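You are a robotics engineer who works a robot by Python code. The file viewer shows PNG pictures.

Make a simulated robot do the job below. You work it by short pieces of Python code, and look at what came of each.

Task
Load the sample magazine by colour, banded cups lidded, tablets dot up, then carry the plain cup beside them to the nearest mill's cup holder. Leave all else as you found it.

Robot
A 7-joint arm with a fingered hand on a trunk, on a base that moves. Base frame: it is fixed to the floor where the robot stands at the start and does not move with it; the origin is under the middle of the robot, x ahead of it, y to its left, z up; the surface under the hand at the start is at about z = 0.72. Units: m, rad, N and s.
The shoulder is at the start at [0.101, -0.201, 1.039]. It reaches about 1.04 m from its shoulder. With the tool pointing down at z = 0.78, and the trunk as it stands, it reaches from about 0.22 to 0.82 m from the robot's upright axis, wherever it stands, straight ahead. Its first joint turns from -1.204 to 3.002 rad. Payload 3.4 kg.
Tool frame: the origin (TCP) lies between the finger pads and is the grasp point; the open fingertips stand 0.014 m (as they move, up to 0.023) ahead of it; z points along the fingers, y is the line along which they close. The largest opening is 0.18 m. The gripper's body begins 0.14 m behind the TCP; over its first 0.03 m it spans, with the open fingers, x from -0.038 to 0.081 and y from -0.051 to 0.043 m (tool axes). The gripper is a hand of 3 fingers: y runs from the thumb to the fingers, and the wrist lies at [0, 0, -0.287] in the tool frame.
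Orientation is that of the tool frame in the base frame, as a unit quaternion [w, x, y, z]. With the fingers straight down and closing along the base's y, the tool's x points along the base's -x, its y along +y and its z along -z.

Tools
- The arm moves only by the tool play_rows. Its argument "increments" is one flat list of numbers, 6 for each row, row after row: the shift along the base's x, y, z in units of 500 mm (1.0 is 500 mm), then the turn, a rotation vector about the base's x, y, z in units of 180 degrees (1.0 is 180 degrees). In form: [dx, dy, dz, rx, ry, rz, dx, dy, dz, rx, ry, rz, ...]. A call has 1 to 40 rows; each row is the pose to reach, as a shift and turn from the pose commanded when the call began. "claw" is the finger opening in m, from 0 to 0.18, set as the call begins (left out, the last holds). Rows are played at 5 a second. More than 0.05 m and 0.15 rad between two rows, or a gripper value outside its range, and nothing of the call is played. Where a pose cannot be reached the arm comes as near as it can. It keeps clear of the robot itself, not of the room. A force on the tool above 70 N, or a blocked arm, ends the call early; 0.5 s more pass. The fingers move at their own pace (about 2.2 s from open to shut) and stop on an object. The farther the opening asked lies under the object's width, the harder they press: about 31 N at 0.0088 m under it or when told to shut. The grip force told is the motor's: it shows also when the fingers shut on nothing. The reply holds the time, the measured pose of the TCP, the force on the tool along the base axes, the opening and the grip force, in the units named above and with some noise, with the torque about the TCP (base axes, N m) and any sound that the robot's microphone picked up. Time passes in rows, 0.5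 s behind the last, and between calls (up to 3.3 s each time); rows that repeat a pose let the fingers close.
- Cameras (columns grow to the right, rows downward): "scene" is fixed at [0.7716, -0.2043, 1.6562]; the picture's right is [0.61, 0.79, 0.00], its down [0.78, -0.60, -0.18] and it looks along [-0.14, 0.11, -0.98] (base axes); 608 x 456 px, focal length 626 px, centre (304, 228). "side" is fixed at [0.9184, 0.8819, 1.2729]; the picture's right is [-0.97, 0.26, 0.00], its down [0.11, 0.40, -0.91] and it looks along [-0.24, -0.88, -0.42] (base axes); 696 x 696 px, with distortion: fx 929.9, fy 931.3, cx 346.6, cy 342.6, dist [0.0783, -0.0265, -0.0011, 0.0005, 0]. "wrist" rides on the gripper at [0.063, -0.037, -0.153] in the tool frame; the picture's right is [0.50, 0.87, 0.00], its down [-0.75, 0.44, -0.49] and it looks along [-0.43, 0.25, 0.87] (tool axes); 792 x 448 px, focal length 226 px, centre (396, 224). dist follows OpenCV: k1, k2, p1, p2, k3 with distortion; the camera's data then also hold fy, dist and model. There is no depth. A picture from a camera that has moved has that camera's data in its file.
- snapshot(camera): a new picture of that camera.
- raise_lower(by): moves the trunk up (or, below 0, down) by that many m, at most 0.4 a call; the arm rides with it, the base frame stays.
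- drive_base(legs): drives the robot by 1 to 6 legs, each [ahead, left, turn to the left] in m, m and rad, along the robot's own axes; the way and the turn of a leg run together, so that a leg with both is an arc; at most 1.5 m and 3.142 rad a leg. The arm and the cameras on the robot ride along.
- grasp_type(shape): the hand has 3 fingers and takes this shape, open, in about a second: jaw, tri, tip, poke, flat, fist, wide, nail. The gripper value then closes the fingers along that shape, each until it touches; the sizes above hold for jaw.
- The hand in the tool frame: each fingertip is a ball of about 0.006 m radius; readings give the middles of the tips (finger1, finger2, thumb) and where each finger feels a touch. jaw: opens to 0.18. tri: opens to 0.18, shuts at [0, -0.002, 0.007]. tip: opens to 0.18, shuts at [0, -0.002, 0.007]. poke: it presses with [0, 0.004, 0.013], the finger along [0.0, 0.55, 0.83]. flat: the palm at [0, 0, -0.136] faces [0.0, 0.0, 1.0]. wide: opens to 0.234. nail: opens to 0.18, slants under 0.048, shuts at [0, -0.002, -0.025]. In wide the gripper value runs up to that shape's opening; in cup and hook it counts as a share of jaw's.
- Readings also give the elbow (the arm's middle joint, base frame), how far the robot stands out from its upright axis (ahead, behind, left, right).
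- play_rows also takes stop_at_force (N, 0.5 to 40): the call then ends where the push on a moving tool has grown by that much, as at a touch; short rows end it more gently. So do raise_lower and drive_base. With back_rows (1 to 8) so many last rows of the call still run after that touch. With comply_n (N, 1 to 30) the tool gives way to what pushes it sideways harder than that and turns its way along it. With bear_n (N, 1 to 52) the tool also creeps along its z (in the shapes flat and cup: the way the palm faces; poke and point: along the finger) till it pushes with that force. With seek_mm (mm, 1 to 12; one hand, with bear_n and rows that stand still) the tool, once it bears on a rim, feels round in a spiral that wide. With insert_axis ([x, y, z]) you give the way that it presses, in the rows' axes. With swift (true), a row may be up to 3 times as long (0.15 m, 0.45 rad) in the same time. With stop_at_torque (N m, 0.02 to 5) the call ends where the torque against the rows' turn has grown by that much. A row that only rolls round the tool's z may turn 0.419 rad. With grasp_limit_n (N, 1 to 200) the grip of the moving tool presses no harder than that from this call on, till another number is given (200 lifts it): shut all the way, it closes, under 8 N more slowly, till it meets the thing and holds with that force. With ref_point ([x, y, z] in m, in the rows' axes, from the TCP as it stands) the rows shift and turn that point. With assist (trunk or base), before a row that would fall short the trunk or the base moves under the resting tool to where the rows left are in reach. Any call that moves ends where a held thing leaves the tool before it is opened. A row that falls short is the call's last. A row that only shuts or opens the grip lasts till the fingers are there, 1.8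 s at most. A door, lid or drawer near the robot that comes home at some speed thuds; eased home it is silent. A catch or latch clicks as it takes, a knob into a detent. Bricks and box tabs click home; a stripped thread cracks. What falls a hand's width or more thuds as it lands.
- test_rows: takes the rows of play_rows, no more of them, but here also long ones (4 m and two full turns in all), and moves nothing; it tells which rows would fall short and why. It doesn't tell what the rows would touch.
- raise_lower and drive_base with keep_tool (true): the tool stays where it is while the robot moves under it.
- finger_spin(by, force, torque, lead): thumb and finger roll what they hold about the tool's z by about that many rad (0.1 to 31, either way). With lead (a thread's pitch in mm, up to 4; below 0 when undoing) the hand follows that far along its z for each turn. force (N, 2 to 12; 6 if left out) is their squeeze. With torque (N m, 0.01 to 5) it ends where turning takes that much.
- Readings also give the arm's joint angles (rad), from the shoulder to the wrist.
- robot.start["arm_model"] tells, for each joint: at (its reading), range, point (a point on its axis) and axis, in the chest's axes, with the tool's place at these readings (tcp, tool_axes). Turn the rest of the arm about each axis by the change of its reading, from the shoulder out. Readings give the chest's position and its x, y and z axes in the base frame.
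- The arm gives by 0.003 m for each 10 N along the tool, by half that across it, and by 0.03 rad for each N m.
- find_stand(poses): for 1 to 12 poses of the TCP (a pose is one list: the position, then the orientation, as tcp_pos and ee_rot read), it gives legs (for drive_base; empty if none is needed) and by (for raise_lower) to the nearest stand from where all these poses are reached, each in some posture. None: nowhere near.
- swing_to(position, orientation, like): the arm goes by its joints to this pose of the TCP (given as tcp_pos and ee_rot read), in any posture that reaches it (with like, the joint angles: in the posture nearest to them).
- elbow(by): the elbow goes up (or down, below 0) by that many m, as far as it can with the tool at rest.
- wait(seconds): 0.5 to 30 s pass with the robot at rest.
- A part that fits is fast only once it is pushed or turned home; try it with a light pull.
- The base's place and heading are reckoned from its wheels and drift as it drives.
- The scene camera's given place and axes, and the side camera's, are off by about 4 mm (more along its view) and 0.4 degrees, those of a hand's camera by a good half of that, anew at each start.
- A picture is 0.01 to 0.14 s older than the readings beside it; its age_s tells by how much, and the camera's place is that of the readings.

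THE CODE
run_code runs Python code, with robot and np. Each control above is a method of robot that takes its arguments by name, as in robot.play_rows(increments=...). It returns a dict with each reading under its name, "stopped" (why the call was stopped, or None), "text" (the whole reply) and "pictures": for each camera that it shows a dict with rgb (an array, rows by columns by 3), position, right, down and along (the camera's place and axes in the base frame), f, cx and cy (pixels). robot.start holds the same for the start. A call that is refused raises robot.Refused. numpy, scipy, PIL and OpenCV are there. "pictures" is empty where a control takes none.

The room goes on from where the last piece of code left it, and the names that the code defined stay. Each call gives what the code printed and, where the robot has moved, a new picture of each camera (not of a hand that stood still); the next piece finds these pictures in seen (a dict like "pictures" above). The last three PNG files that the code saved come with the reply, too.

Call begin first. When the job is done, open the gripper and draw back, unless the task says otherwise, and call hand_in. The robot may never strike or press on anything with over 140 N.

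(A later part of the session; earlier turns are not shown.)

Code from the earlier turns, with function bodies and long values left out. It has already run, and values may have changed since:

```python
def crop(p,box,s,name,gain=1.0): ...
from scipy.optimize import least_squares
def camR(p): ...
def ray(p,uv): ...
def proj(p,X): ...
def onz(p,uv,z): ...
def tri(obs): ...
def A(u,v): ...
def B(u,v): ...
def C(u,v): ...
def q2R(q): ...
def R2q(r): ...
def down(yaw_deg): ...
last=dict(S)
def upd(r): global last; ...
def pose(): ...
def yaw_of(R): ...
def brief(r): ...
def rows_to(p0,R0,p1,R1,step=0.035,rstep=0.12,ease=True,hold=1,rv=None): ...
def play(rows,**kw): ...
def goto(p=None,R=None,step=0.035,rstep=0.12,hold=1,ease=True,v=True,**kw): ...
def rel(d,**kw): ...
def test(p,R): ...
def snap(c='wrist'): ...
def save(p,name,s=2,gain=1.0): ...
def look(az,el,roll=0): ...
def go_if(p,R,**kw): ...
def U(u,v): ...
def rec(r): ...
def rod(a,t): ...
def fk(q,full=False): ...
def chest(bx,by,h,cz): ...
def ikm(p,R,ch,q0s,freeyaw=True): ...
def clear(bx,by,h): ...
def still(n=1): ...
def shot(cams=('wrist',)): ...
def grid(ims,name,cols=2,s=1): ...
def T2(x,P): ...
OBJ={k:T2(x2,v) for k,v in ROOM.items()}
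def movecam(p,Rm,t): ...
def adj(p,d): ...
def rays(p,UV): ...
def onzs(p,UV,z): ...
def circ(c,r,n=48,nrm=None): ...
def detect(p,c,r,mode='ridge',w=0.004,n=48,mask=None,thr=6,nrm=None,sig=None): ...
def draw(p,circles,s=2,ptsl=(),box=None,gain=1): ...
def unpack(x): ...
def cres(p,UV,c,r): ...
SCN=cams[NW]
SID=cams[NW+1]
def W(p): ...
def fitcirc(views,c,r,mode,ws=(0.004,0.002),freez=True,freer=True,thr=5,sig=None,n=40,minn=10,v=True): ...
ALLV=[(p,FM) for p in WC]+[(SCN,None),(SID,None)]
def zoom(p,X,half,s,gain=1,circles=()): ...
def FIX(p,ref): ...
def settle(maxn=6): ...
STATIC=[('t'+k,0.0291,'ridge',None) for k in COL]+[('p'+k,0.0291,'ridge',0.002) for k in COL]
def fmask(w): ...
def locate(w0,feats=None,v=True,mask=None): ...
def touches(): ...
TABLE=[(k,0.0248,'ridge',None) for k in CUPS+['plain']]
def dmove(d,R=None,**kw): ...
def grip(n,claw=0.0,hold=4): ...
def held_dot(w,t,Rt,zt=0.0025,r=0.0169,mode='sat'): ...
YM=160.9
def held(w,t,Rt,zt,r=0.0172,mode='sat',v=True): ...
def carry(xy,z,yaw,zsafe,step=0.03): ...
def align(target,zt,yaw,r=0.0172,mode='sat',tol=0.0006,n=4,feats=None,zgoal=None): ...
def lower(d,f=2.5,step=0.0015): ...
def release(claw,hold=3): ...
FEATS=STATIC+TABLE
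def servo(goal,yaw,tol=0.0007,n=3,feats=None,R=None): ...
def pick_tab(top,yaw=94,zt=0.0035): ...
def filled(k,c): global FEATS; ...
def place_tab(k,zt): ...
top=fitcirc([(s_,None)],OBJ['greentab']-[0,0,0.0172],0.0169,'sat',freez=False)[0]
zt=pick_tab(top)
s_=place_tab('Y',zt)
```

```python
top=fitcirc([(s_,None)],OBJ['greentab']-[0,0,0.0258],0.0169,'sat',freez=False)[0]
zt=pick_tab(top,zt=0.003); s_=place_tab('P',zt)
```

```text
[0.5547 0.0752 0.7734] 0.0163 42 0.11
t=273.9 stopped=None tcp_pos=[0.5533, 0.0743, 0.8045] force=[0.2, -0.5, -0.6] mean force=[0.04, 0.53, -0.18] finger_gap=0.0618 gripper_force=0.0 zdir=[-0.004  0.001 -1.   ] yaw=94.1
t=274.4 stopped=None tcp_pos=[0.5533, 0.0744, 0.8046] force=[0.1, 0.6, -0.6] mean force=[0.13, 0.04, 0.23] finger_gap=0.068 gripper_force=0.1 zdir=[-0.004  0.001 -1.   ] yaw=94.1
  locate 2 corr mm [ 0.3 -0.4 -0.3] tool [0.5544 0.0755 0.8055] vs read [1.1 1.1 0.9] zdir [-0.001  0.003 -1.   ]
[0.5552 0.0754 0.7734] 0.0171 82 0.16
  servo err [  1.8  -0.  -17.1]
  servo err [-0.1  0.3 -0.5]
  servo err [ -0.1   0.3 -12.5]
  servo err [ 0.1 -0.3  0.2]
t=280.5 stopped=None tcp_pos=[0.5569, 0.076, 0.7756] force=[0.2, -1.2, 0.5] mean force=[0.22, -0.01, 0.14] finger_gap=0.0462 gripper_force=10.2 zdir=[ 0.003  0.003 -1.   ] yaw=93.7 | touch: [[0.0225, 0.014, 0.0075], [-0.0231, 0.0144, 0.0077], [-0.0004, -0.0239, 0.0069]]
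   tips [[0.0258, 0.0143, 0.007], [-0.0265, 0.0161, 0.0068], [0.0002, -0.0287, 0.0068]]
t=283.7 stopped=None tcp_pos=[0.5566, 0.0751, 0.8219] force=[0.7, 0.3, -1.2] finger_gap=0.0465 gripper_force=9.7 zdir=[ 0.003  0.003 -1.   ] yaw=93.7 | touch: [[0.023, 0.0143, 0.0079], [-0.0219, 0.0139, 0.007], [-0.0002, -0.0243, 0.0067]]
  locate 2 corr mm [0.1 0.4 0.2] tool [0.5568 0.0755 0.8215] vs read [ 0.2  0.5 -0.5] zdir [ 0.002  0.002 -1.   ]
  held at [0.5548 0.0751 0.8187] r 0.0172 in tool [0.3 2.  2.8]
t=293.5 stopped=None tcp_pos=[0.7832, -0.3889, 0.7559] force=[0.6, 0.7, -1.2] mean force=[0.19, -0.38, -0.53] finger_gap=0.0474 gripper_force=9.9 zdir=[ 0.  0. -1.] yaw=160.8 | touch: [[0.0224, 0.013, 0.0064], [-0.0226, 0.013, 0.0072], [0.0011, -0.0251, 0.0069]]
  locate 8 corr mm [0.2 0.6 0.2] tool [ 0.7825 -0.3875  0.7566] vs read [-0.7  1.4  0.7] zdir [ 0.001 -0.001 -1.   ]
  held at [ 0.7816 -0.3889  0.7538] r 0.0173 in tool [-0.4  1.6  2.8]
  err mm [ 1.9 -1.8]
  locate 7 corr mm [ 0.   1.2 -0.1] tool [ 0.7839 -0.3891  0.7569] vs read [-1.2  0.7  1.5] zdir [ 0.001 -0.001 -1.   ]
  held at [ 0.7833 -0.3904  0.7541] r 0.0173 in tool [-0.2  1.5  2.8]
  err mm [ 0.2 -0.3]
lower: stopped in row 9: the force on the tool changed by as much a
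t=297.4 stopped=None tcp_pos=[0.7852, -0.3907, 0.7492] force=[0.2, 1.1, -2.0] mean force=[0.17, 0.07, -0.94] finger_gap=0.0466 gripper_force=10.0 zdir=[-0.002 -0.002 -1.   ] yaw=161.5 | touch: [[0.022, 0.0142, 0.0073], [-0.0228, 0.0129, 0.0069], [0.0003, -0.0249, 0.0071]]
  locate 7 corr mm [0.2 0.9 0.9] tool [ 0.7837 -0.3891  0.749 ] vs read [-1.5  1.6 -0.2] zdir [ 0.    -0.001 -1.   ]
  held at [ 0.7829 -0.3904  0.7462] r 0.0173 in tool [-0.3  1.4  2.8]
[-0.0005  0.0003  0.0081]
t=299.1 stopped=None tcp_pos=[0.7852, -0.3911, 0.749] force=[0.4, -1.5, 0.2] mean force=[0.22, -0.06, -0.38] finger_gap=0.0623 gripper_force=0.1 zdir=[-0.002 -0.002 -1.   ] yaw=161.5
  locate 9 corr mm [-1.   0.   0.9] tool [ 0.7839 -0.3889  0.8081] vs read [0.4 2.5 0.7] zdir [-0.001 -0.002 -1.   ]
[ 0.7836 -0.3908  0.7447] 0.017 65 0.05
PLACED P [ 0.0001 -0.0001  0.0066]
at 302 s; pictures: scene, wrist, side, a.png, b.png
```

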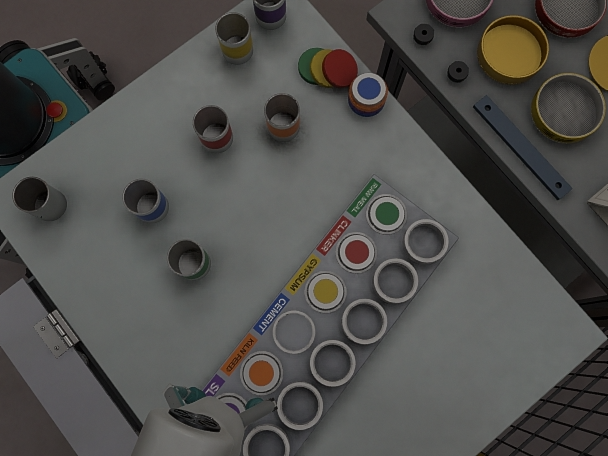

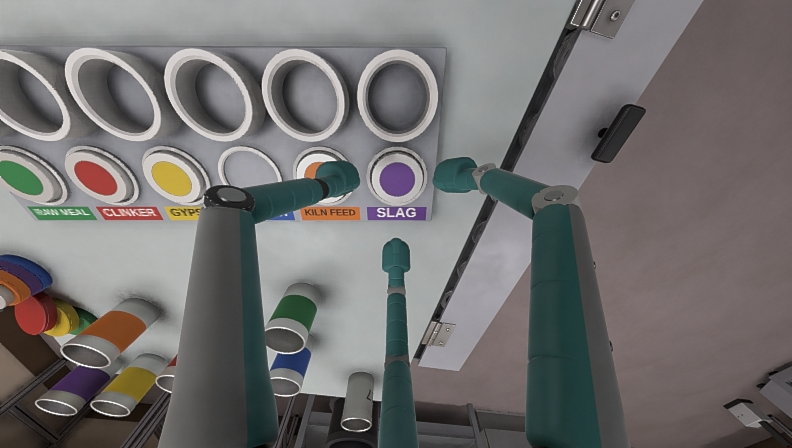

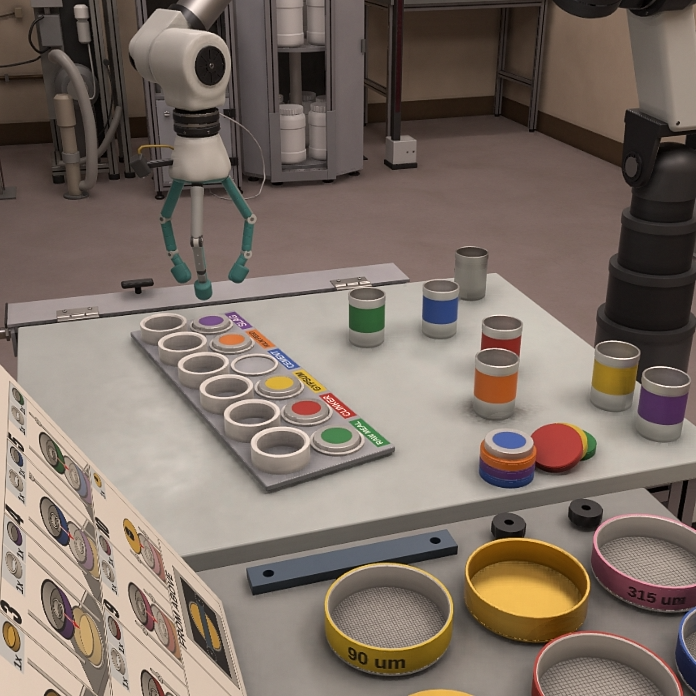

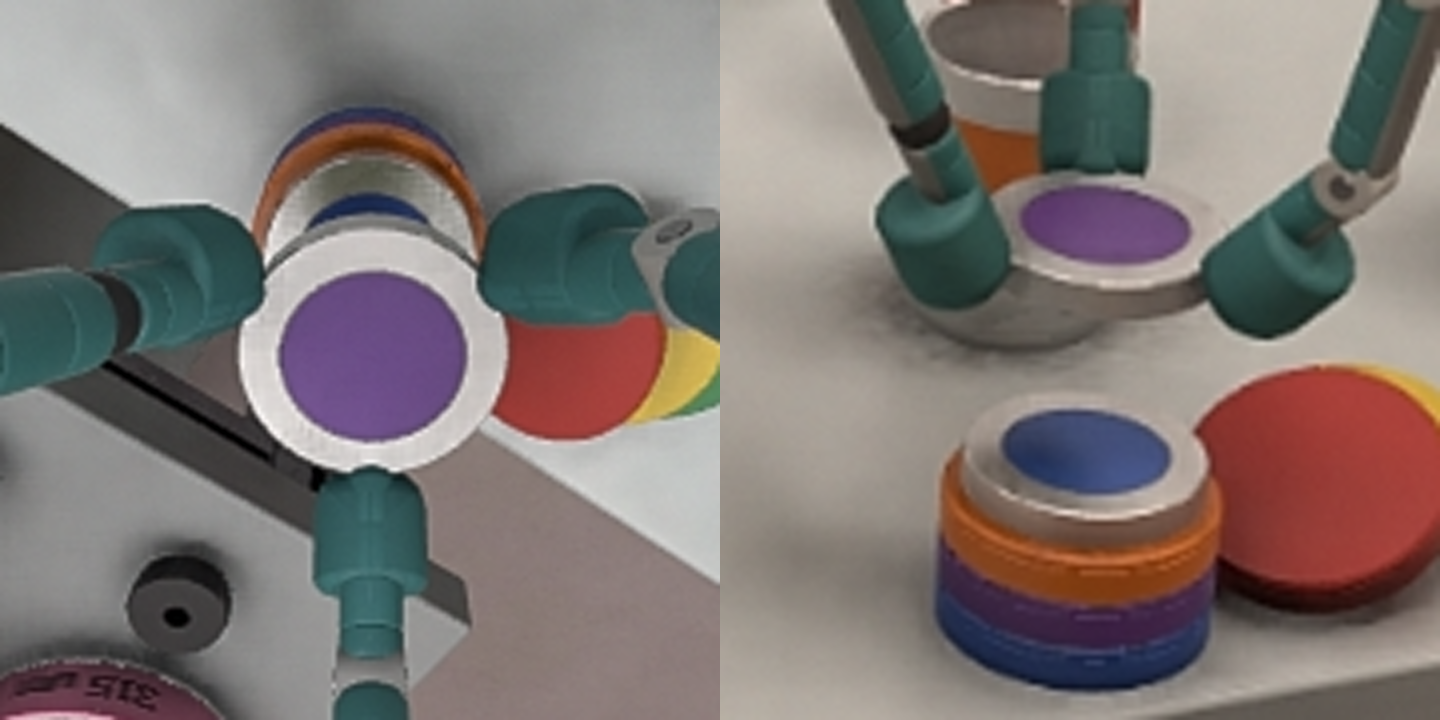

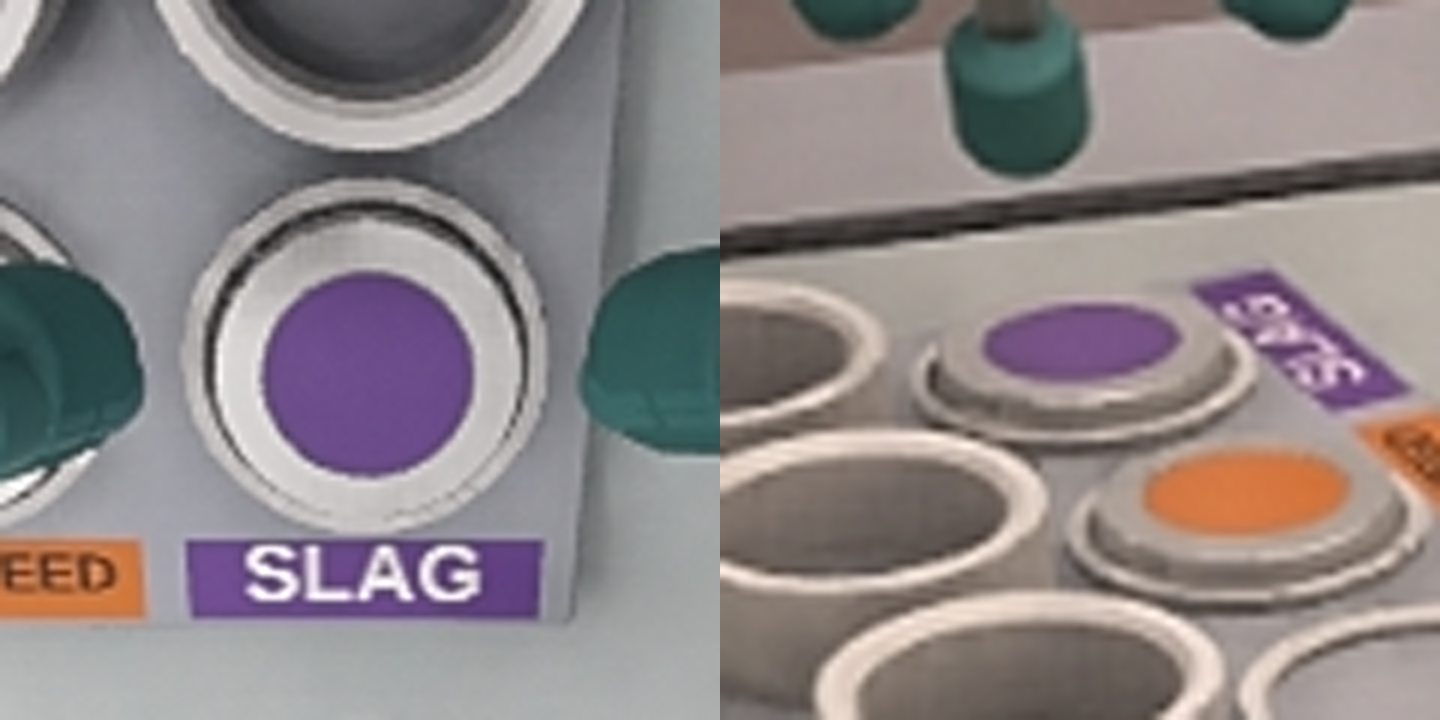

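```python
top=fitcirc([(s_,None)],OBJ['greentab']-[0,0,0.0344],0.0169,'sat',freez=False)[0]
zt=pick_tab(top,zt=0.004); s_=place_tab('B',zt)
```

```text
[0.5546 0.0752 0.7648] 0.0167 42 0.09
t=312.0 stopped=None tcp_pos=[0.5562, 0.0728, 0.7949] force=[-0.7, -0.1, 0.2] mean force=[-0.07, -0.36, 0.07] finger_gap=0.0624 gripper_force=0.1 zdir=[ 0.    -0.003 -1.   ] yaw=93.7
t=312.6 stopped=None tcp_pos=[0.5562, 0.0729, 0.795] force=[-0.1, 0.2, -0.3] mean force=[0.05, -0.25, -0.05] finger_gap=0.0683 gripper_force=0.0 zdir=[ 0.    -0.003 -1.   ] yaw=93.7
  locate 2 corr mm [ 0.5  0.2 -0.3] tool [0.5558 0.0729 0.7961] vs read [-0.4  0.   1.1] zdir [ 0.002 -0.002 -1.   ]
[0.5552 0.0755 0.7648] 0.0172 82 0.13
  servo err [  0.4   2.6 -15.4]
  servo err [ 0.3 -0.  -0.7]
  servo err [  0.3  -0.  -12.7]
  servo err [ 0.4  0.1 -1.1]
  servo err [-0.2 -0.2  0.2]
t=320.4 stopped=None tcp_pos=[0.5573, 0.0755, 0.7682] force=[1.0, 0.2, 0.7] mean force=[0.03, -0.09, 0.03] finger_gap=0.0472 gripper_force=10.2 zdir=[-0.004  0.007 -1.   ] yaw=93.6 | touch: [[0.0223, 0.0139, 0.0076], [-0.0229, 0.0147, 0.0067], [-0.0013, -0.0249, 0.0071]]
   tips [[0.0263, 0.0152, 0.007], [-0.0265, 0.0155, 0.007], [-0.0001, -0.0268, 0.0072]]
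t=323.3 stopped=None tcp_pos=[0.5562, 0.0763, 0.8133] force=[1.0, 0.0, -0.6] finger_gap=0.0472 gripper_force=10.2 zdir=[-0.004  0.007 -1.   ] yaw=93.6 | touch: [[0.0216, 0.0143, 0.0071], [-0.0227, 0.0144, 0.0067], [-0.0004, -0.0229, 0.0071]]
  locate 2 corr mm [-0.3 -0.5  0. ] tool [0.557  0.0758 0.8134] vs read [ 0.7 -0.4  0.2] zdir [-0.003  0.007 -1.   ]
  held at [0.554  0.0763 0.8096] r 0.0173 in tool [-0.7  3.   3.8]
Traceback (most recent call last):
  File "code32", line 3, in <module>
    zt=pick_tab(top,zt=0.004); s_=place_tab('B',zt)
                                  ~~~~~~~~~^^^^^^^^
  File "code29", line 10, in place_tab
    carry(T+down(YM).apply([0,-0.0015,0]),0.754+zt,YM,0.85)
    ~~~~~^^^^^^^^^^^^^^^^^^^^^^^^^^^^^^^^^^^^^^^^^^^^^^^^^^
  File "code25", line 11, in carry
    r=go_if([xy[0],xy[1],zsafe],down(yaw),step=step,v=False); assert r is not None and r['stopped'] is None, r and r['text']
                                                                     ^^^^^^^^^^^^^^^^^^^^^^^^^^^^^^^^^^^^^^
AssertionError: t: 328.8
tcp_pos: [0.75, -0.2354, 0.8505]
ee_rot: [0.003, 0.983, -0.182, 0.002]
force: [0.7, 1.0, -0.4]
ft_torque: [-0.03, -0.08, 0.01]
finger_gap: 0.0147
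gripper_force: 0.1
shape: tip
fingertips: [[0.0111, 0.0061, 0.0067], [-0.0122, 0.0067, 0.007], [0.0002, -0.0137, 0.0067]]
joint angles: [0.688, 2.121, -1.447, 1.517, -0.974, 0.932, -0.405]
elbow: [0.5612, -0.4731, 1.3392]
joints allow a turn about the tool's z of: [4.887, -2.618]
trunk travel left (down, up): [-0.303, 0.239]
robot x, y, heading: [0.0163, -0.4167, 1.572]
stands out: [0.288, 0.291, 0.266, 0.84]
chest position: [0.0243, -0.3944, 1.1962]
chest axes: [[0.0003, 0.9975, -0.0709], [-1.0, 0.0008, 0.007], [0.0071, 0.0709, 0.9975]]
stopped in row 16: the held thing left the tool; the commanded pose is now the measured one
at 329 s; pictures: scene, wrist, side, a.png
```

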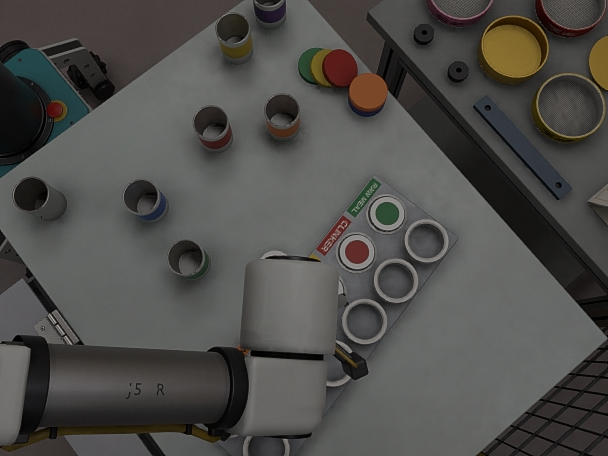

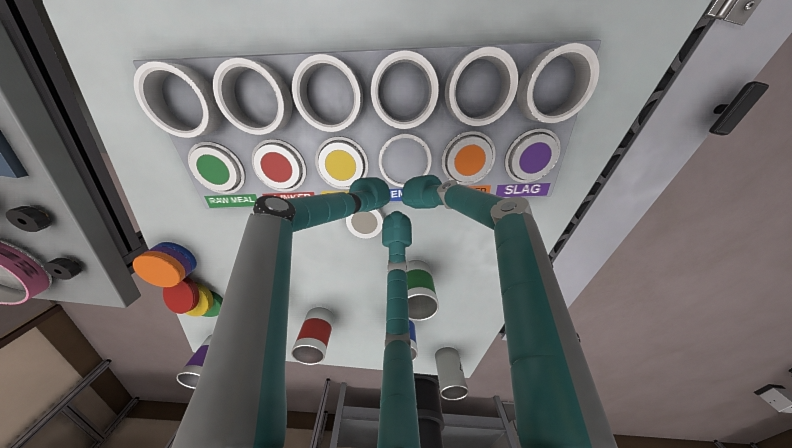

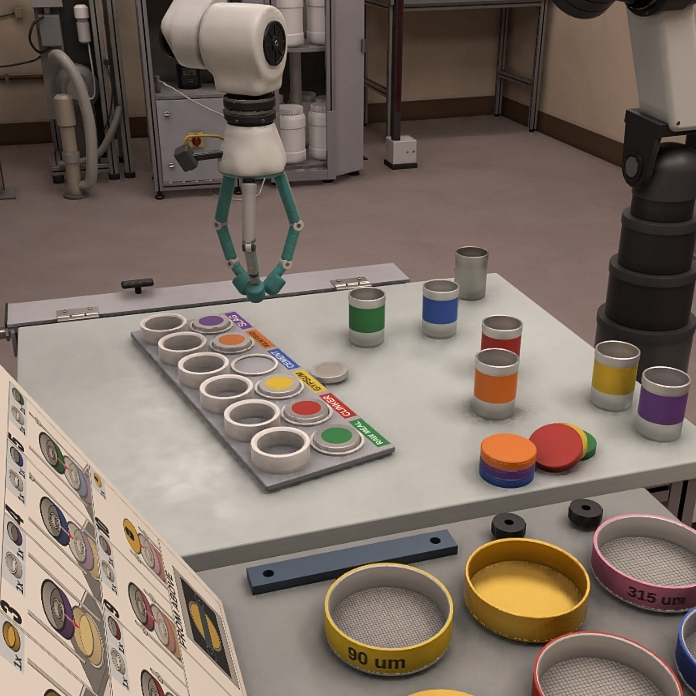

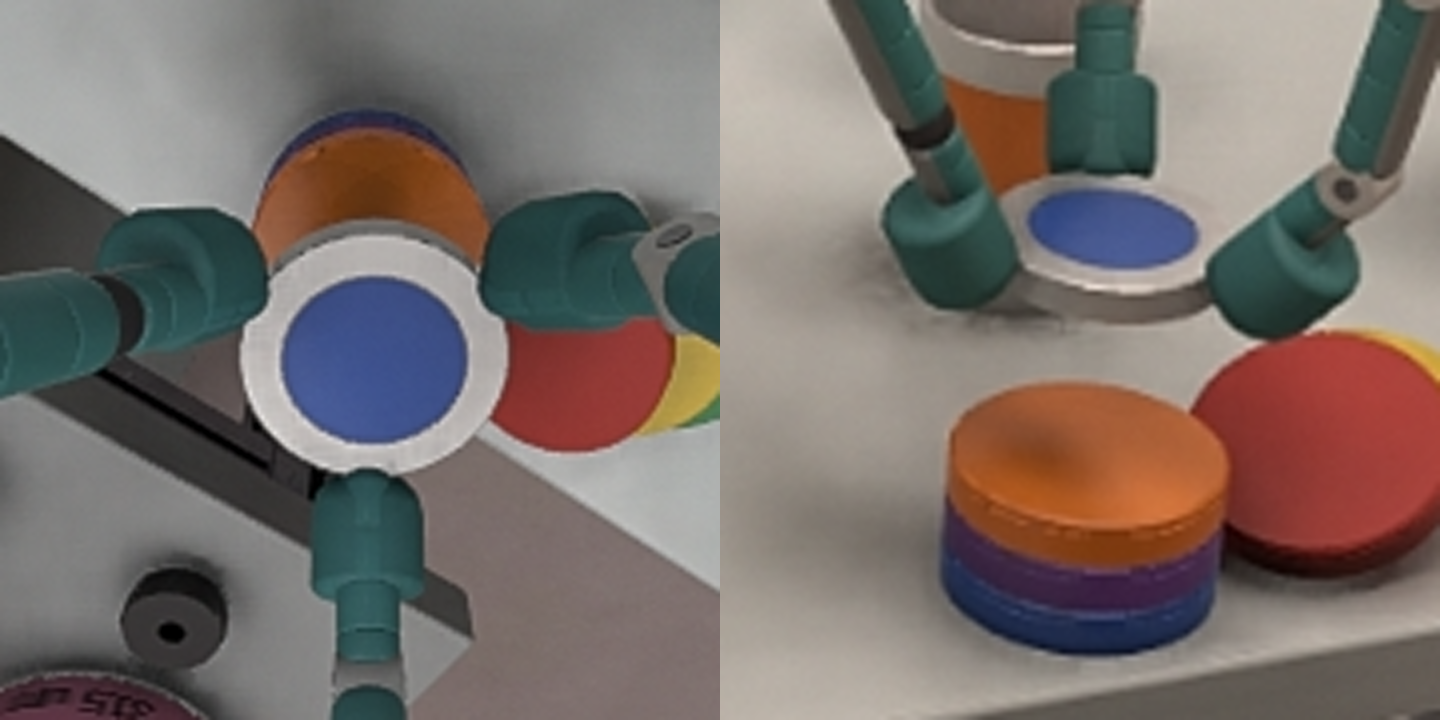

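```python
release(0.10,2)
r=go_if([0.66,-0.19,0.82],down(YM)); settle()
w,t,Rt=locate(snap(),FEATS); s_=FIX(snap('side'),SID)
g0=onz(s_,(329,370),0.7328); print(g0)
res=fitcirc([(w,fmask(w)),(s_,None)],g0,0.0254,'in',ws=(0.004,0.002),freez=False)
OBJ['bluetab']=res[0]
for k in 'GRYOP':
    c_,r_=fitcirc([(w,None),(s_,None)],OBJ['d'+k],0.0171,'sat',v=False); print(k,c_-OBJ['t'+k])
grid([zoom(w,res[0],60,6,circles=[res]),zoom(s_,res[0],45,8)],'a.png')
```

```text
t=330.8 stopped=None tcp_pos=[0.7495, -0.2356, 0.8505] force=[-0.2, -0.2, 0.0] mean force=[0.12, 0.14, -0.01] finger_gap=0.0996 gripper_force=0.1 zdir=[ 0.003 -0.007 -1.   ] yaw=159.0
t=332.3 stopped=None tcp_pos=[0.6617, -0.1887, 0.8198] force=[-0.8, -0.3, -0.5] finger_gap=0.0996 gripper_force=0.2 zdir=[ 0.004  0.001 -1.   ] yaw=160.8
  locate 11 corr mm [0.4 0.  0.1] tool [ 0.6601 -0.188   0.8204] vs read [-1.7  0.8  0.5] zdir [ 0.002  0.002 -1.   ]
[ 0.6656 -0.2049  0.7328]
[ 0.666  -0.2054  0.7328] 0.0251 62 0.14
G [0.0007 0.0002 0.0054]
R [0.0006 0.0005 0.0054]
Y [0.0001 0.0004 0.0054]
O [0.0002 0.0002 0.0056]
P [-0.0004  0.0015  0.0071]
at 333 s; pictures: scene, wrist, side, a.png
```

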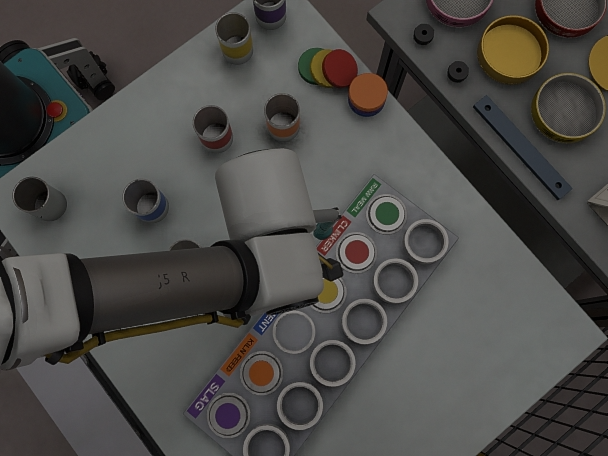

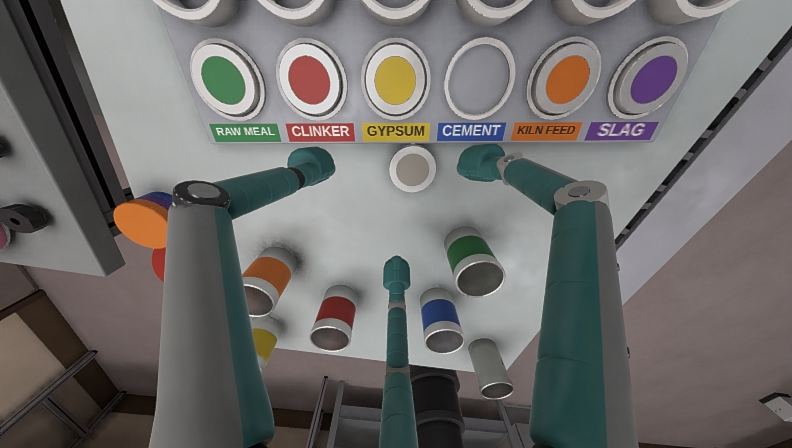

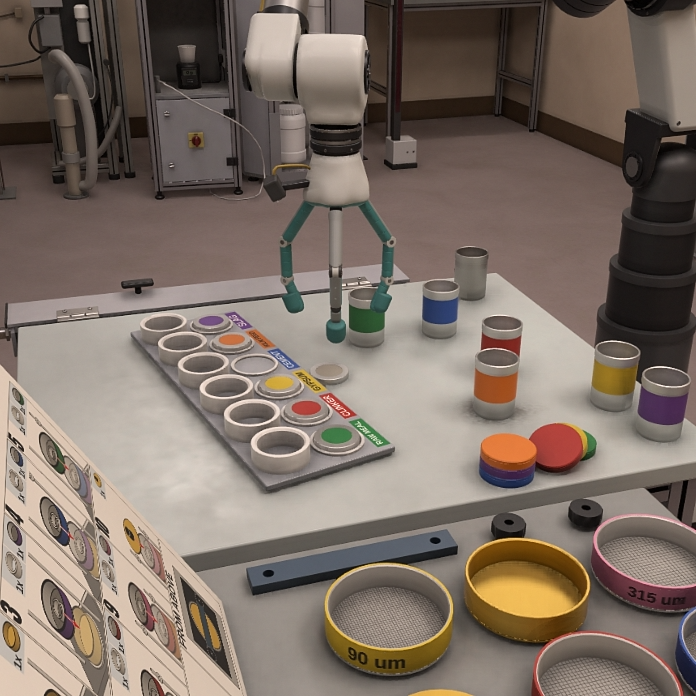

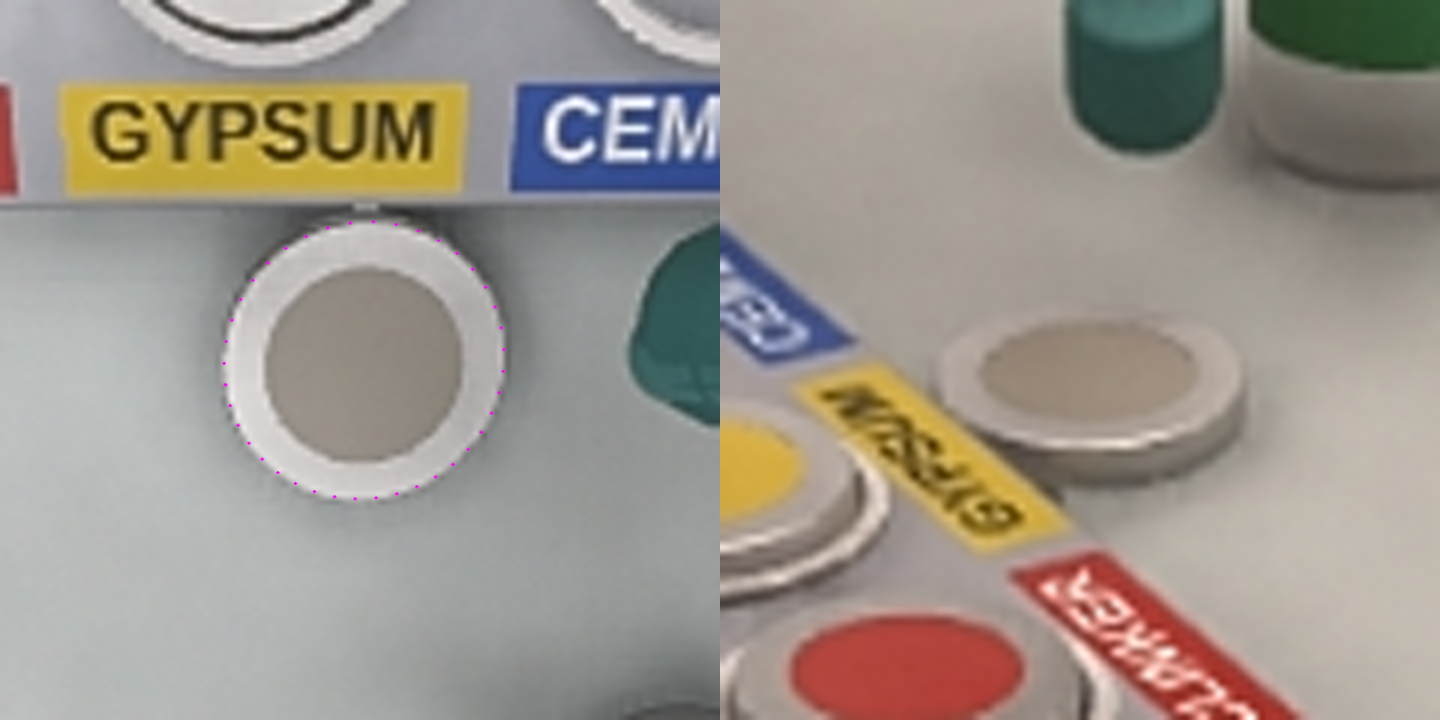

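```python
def fit3d(views,c,r,mode,nrm=(0,0,1),ws=(0.003,0.002),thr=5,freer=True,n=48,sig=None):
    c=np.array(c,float); nrm=np.array(nrm,float); nrm/=np.linalg.norm(nrm)
    def rs(p,UV,c,r,nn):
        d=rays(p,UV);o=np.array(p['position']); X=o+d*(((c-o)@nn)/(d@nn))[:,None]; d=X-c; d/=np.linalg.norm(d,axis=1)[:,None]
        u0=proj(p,c+d*r); u1=proj(p,c+d*r+np.cross(nn,d)*1e-3); t=u1-u0; t/=np.linalg.norm(t,axis=1)[:,None]; e=UV-u0
        return e[:,0]*t[:,1]-e[:,1]*t[:,0]
    def N(x): v=np.array([x[3],x[4],1.]); return v/np.linalg.norm(v)
    for wd in ws:
        D=[(p,detect(p,c,r,mode,wd,n,m,thr,nrm=nrm,sig=sig)) for p,m in views]; D=[(p,d) for p,d in D if len(d)>=10]
        s=least_squares(lambda x:np.concatenate([rs(p,d,x[:3],x[5] if freer else r,N(x)) for p,d in D]+[[(x[5]-r)*10]]),np.r_[c,nrm[:2]/nrm[2],r],loss='cauchy',f_scale=0.4,x_scale=[1e-3]*3+[.02]*2+[1e-3])
        c=s.x[:3];nrm=N(s.x);r=s.x[5] if freer else r
    print(c,'n',np.round(nrm,3),'tilt deg',round(np.degrees(np.arccos(nrm[2])),1),'r',round(r,4),[len(d) for p,d in D],np.round(np.median(np.abs(s.fun)),2))
    return c,nrm,r
sc_=FIX(snap('scene'),SCN)
for k in 'GOP': fit3d([(w,None),(s_,None),(sc_,None)],OBJ['d'+k],0.017,'sat')
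grid([zoom(w,OBJ['dP'],45,8),zoom(s_,OBJ['dP'],36,10),zoom(w,OBJ['dO'],45,8),zoom(sc_,OBJ['dP'],36,10,gain=2)],'a.png')
```

```text
[ 0.7142 -0.0274  0.7434] n [-0.009 -0.013  1.   ] tilt deg 0.9 r 0.0169 [48, 48, 48] 0.15
[ 0.7696 -0.318   0.7434] n [-0.005  0.004  1.   ] tilt deg 0.4 r 0.0173 [48, 48, 48] 0.05
[ 0.7834 -0.3911  0.7433] n [-0.038 -0.018  0.999] tilt deg 2.4 r 0.0171 [48, 40, 48] 0.2
at 333 s; pictures: a.png
```

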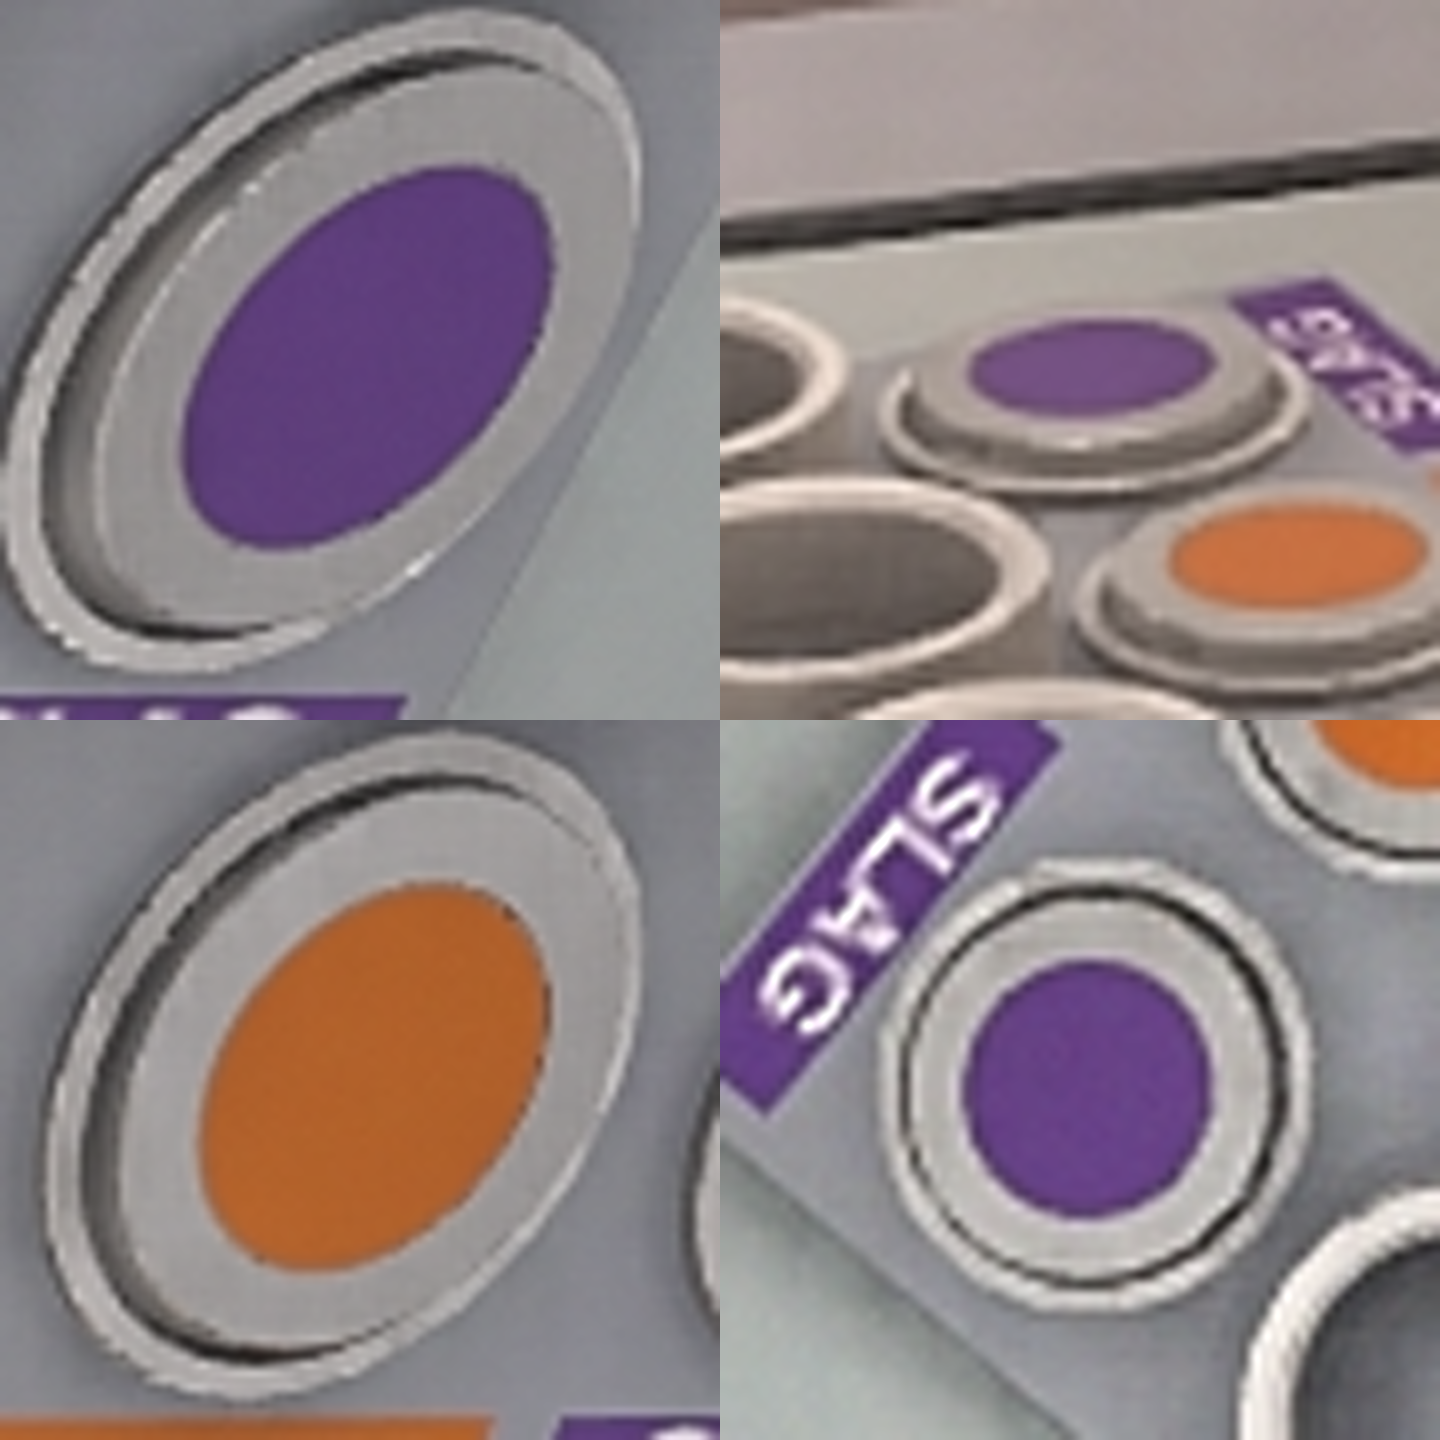

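```python
OBJ['dP']=np.array([0.7834,-0.3911,0.7435])
def drop_feat(k):
    global FEATS
    TABLE[:]=[f for f in TABLE if f[0]!=k]; STATIC[:]=[f for f in STATIC if f[0]!=k]; FEATS=STATIC+TABLE
def pick_cup(k,yaw=YM,depth=0.012,n=18,opening=0.07):
    c=OBJ[k]
    carry(c,c[2]+0.035,yaw,0.87)
    release(opening,2)
    w,t,Rt=locate(snap(),FEATS)
    c2,r_=fitcirc([(w,fmask(w))],c,0.0248,'ridge',ws=(0.003,0.002),freez=False); assert np.linalg.norm(c2-c)<0.003
    g=c2-Rt.apply([0,0.001,0])-[0,0,depth]
    servo(g+[0,0,depth+0.016],yaw,tol=0.002,n=2)
    w,t,Rt=servo(g,yaw,tol=0.001)
    drop_feat(k)
    grip(n)
    dmove([0,0,0.015],step=0.004,v=False); dmove([0,0,0.02],step=0.01); settle(); brief(last)
    w,t2,Rt=locate(snap(),FEATS); zt=t[2]-c[2]; h=held(w,t2,Rt,zt,0.0248,'ridge')
    cs=[(h,0.0248),(h-[0,0,0.0715],0.0245)]
    grid([zoom(w,t2,90,4,circles=cs),zoom(FIX(snap('side'),SID),t2-[0,0,0.025],60,6,circles=cs)],'a.png')
    return zt
zt=pick_cup('orange')
```

```text
t=338.8 stopped=None tcp_pos=[0.5042, -0.05, 0.8315] force=[-0.2, 0.1, 0.0] mean force=[-0.22, 0.22, 0.18] finger_gap=0.0996 gripper_force=0.1 zdir=[ 0.005  0.005 -1.   ] yaw=161.2
t=340.1 stopped=None tcp_pos=[0.5042, -0.05, 0.8315] force=[0.3, 0.0, -0.7] mean force=[-0.1, -0.01, 0.06] finger_gap=0.0702 gripper_force=0.0 zdir=[ 0.005  0.005 -1.   ] yaw=161.2
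  locate 7 corr mm [-0.6 -0.3 -0.5] tool [ 0.5035 -0.0496  0.8318] vs read [-0.7  0.4  0.3] zdir [ 0.006  0.003 -1.   ]
[ 0.5055 -0.0525  0.7957] 0.0248 41 0.16
  servo err [  2.2  -2.  -20. ]
  servo err [ 0.7 -0.4  0.8]
  servo err [  0.7  -0.4 -27.2]
  servo err [-0.8  0.4 -0.4]
t=347.7 stopped=None tcp_pos=[0.508, -0.053, 0.7839] force=[1.0, -0.1, 0.6] mean force=[0.01, -0.12, 0.08] finger_gap=0.0476 gripper_force=17.6 zdir=[ 0.002 -0.    -1.   ] yaw=160.8 | touch: [[0.0207, 0.0128, 0.0073], [-0.0236, 0.0143, 0.0076], [0.0003, -0.0234, 0.0063]]
   tips [[0.0245, 0.0139, 0.0063], [-0.0259, 0.0164, 0.0069], [-0.0002, -0.0264, 0.0057]]
t=350.6 stopped=None tcp_pos=[0.5081, -0.0529, 0.8195] force=[0.2, 0.2, -2.4] finger_gap=0.0474 gripper_force=17.8 zdir=[ 0.002 -0.    -1.   ] yaw=160.8 | touch: [[0.0211, 0.012, 0.0068], [-0.0235, 0.0139, 0.0073], [-0.0002, -0.0236, 0.0068]]
t=351.1 stopped=None tcp_pos=[0.5083, -0.0527, 0.8196] force=[0.6, 0.2, -1.7] mean force=[-0.22, 0.39, -2.32] finger_gap=0.0474 gripper_force=17.9 zdir=[ 0.002 -0.    -1.   ] yaw=160.8 | touch: [[0.0206, 0.0124, 0.0071], [-0.0227, 0.014, 0.0073], [-0.0001, -0.0241, 0.0066]]
  locate 6 corr mm [-0.7  0.2  0.3] tool [ 0.5072 -0.0522  0.8189] vs read [-1.1  0.5 -0.7] zdir [ 0.001  0.    -1.   ]
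  held at [ 0.5051 -0.0527  0.8305] r 0.0254 in tool [ -1.8   1.2 -11.6]
at 351 s; pictures: scene, wrist, side, a.png
```

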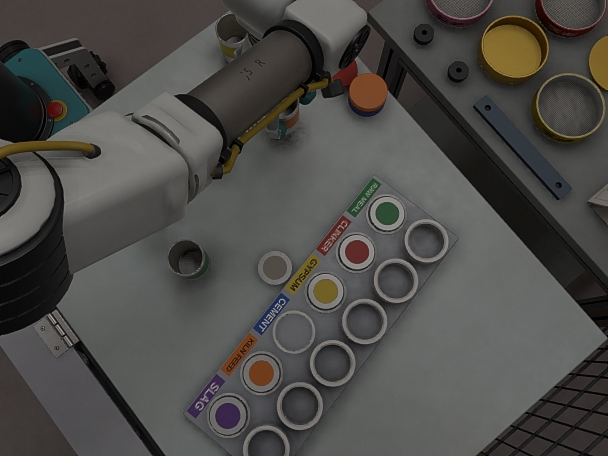

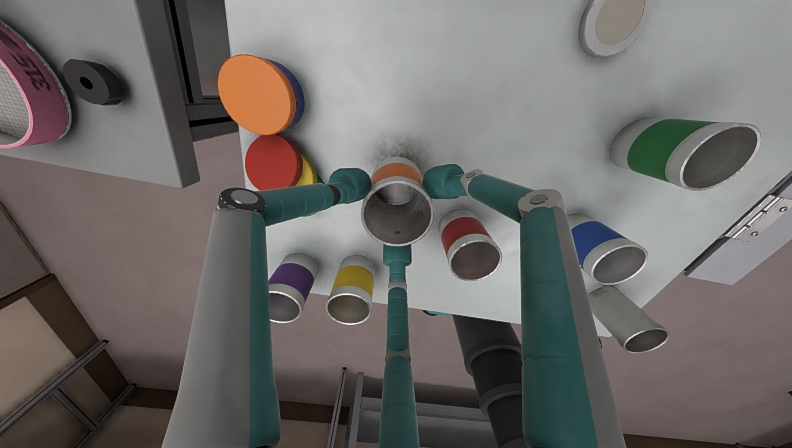

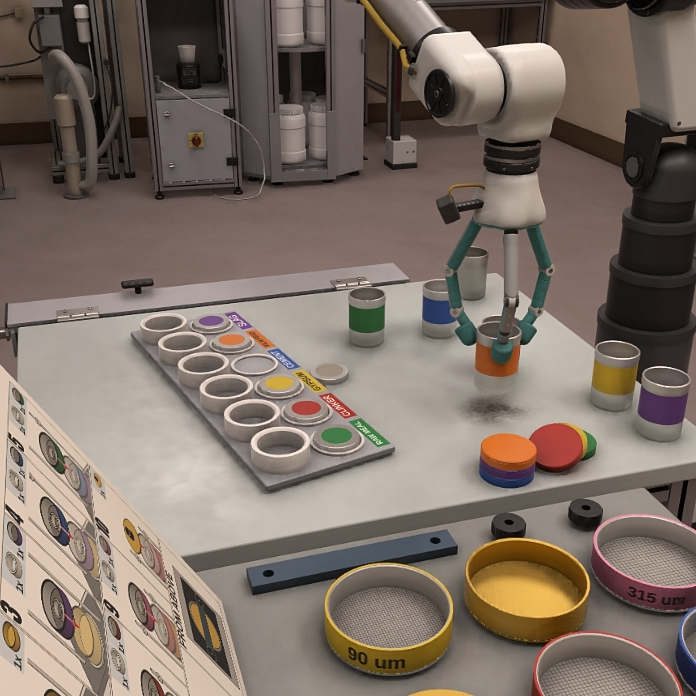

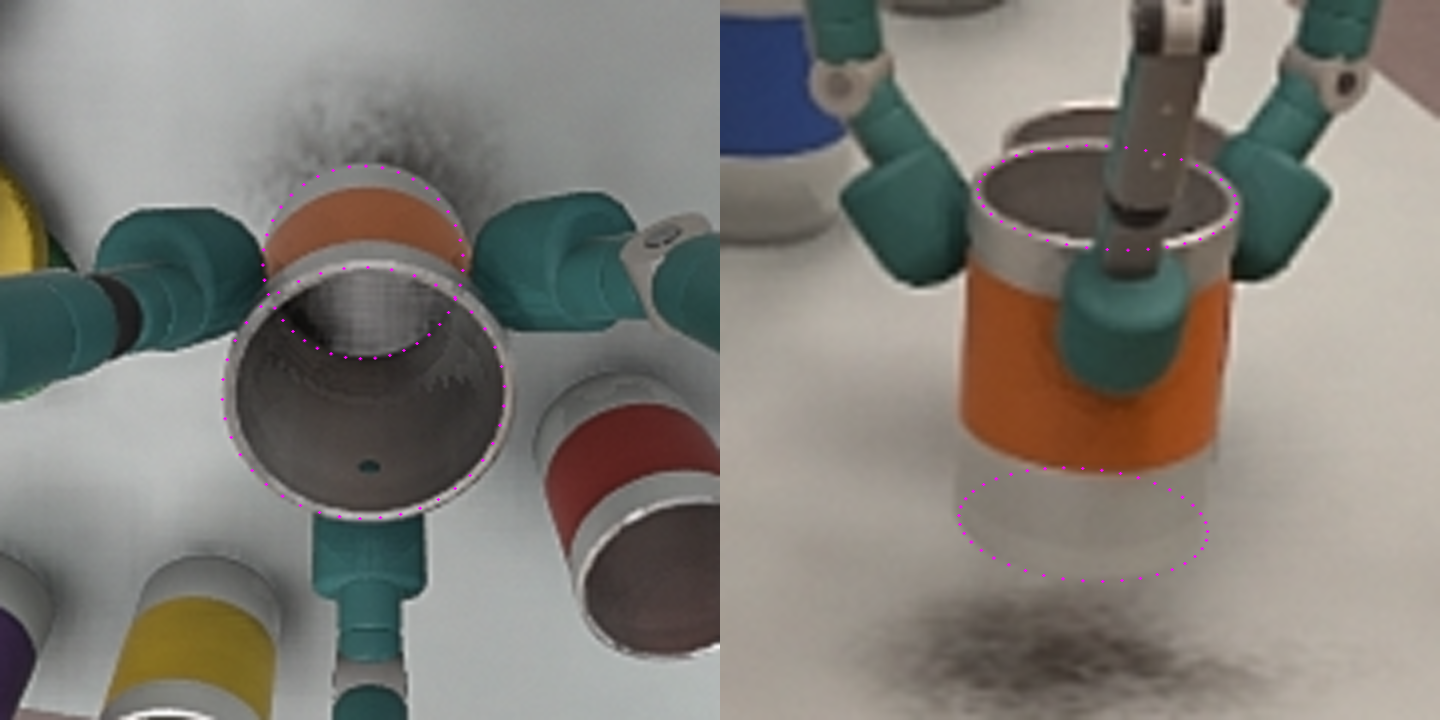

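```python
fitcirc(ALLV,OBJ['red'],0.0235,'out',ws=(0.002,0.0015))
def carry(xy,z,yaw,zsafe,step=0.022,rstep=0.09):
    p,R=pose()
    if p[2]<zsafe-0.003:
        r=goto([p[0],p[1],zsafe],None,step=0.018,v=False); assert r['stopped'] is None, r['text']
    p,R=pose(); step=max(step,np.linalg.norm(np.array([xy[0],xy[1],zsafe])-p)/34)
    r=go_if([xy[0],xy[1],zsafe],down(yaw),step=step,rstep=rstep,v=False); assert r is not None and r['stopped'] is None, r and r['text']
    settle(3)
    if z<zsafe:
        r=go_if([xy[0],xy[1],z],down(yaw),step=0.018,v=False); assert r is not None and r['stopped'] is None, r and r['text']
        settle()
    brief(last)
def hover_cup(k,zt):
    T=OBJ['p'+k]
    carry(T+down(YM).apply([0.001,-0.0012,0]),0.7561+0.0715+0.008+zt,YM,0.875)
    w,t,h,e=align(T,zt,YM,0.0236,'out',tol=0.0006)
    cs=[(h,0.0236),(h-[0,0,0.0715],0.0245),(T,0.0291)]
    grid([zoom(w,t-[0,0,0.03],72,5,circles=cs),zoom(FIX(snap('side'),SID),t-[0,0,0.035],60,6,circles=cs)],'a.png')
    return h,e
h,e=hover_cup('O',zt)
```

```text
[ 0.4521 -0.1426  0.7957] 0.0236 338 0.16
t=360.2 stopped=None tcp_pos=[0.8392, -0.3043, 0.824] force=[0.3, 0.2, -2.5] mean force=[-0.2, -0.08, -2.01] finger_gap=0.0471 gripper_force=18.2 zdir=[ 0.002  0.002 -1.   ] yaw=160.9 | touch: [[0.0223, 0.0114, 0.0059], [-0.023, 0.0126, 0.0056], [-0.0004, -0.0255, 0.0067]]
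  locate 10 corr mm [0.  0.6 1.1] tool [ 0.8375 -0.3035  0.8248] vs read [-1.7  0.8  0.8] zdir [ 0.002  0.001 -1.   ]
  held at [ 0.8362 -0.3043  0.8364] r 0.0236 in tool [ -1.    1.1 -11.6]
  err mm [ 1.6 -0.5]
  locate 10 corr mm [-0.6  1.1 -0.2] tool [ 0.8384 -0.3037  0.8248] vs read [-1.3  0.4  0.4] zdir [ 0.003  0.    -1.   ]
  held at [ 0.8368 -0.3042  0.8363] r 0.0237 in tool [ -1.3   0.9 -11.6]
  err mm [ 1.  -0.6]
  locate 10 corr mm [-0.7  1.6 -0.2] tool [ 0.8398 -0.305   0.8253] vs read [-1.3  1.9 -0.7] zdir [-0.004 -0.005 -1.   ]
  held at [ 0.8386 -0.3057  0.8369] r 0.0237 in tool [ -0.9   1.2 -11.6]
  err mm [-0.8  1. ]
  locate 10 corr mm [-1.5  1.   0.2] tool [ 0.8397 -0.3037  0.8251] vs read [-1.3  1.   0.1] zdir [-0.001 -0.    -1.   ]
  held at [ 0.8385 -0.3043  0.8366] r 0.0237 in tool [ -1.    1.  -11.6]
  err mm [-0.7 -0.4]
at 364 s; pictures: scene, wrist, side, a.png
```

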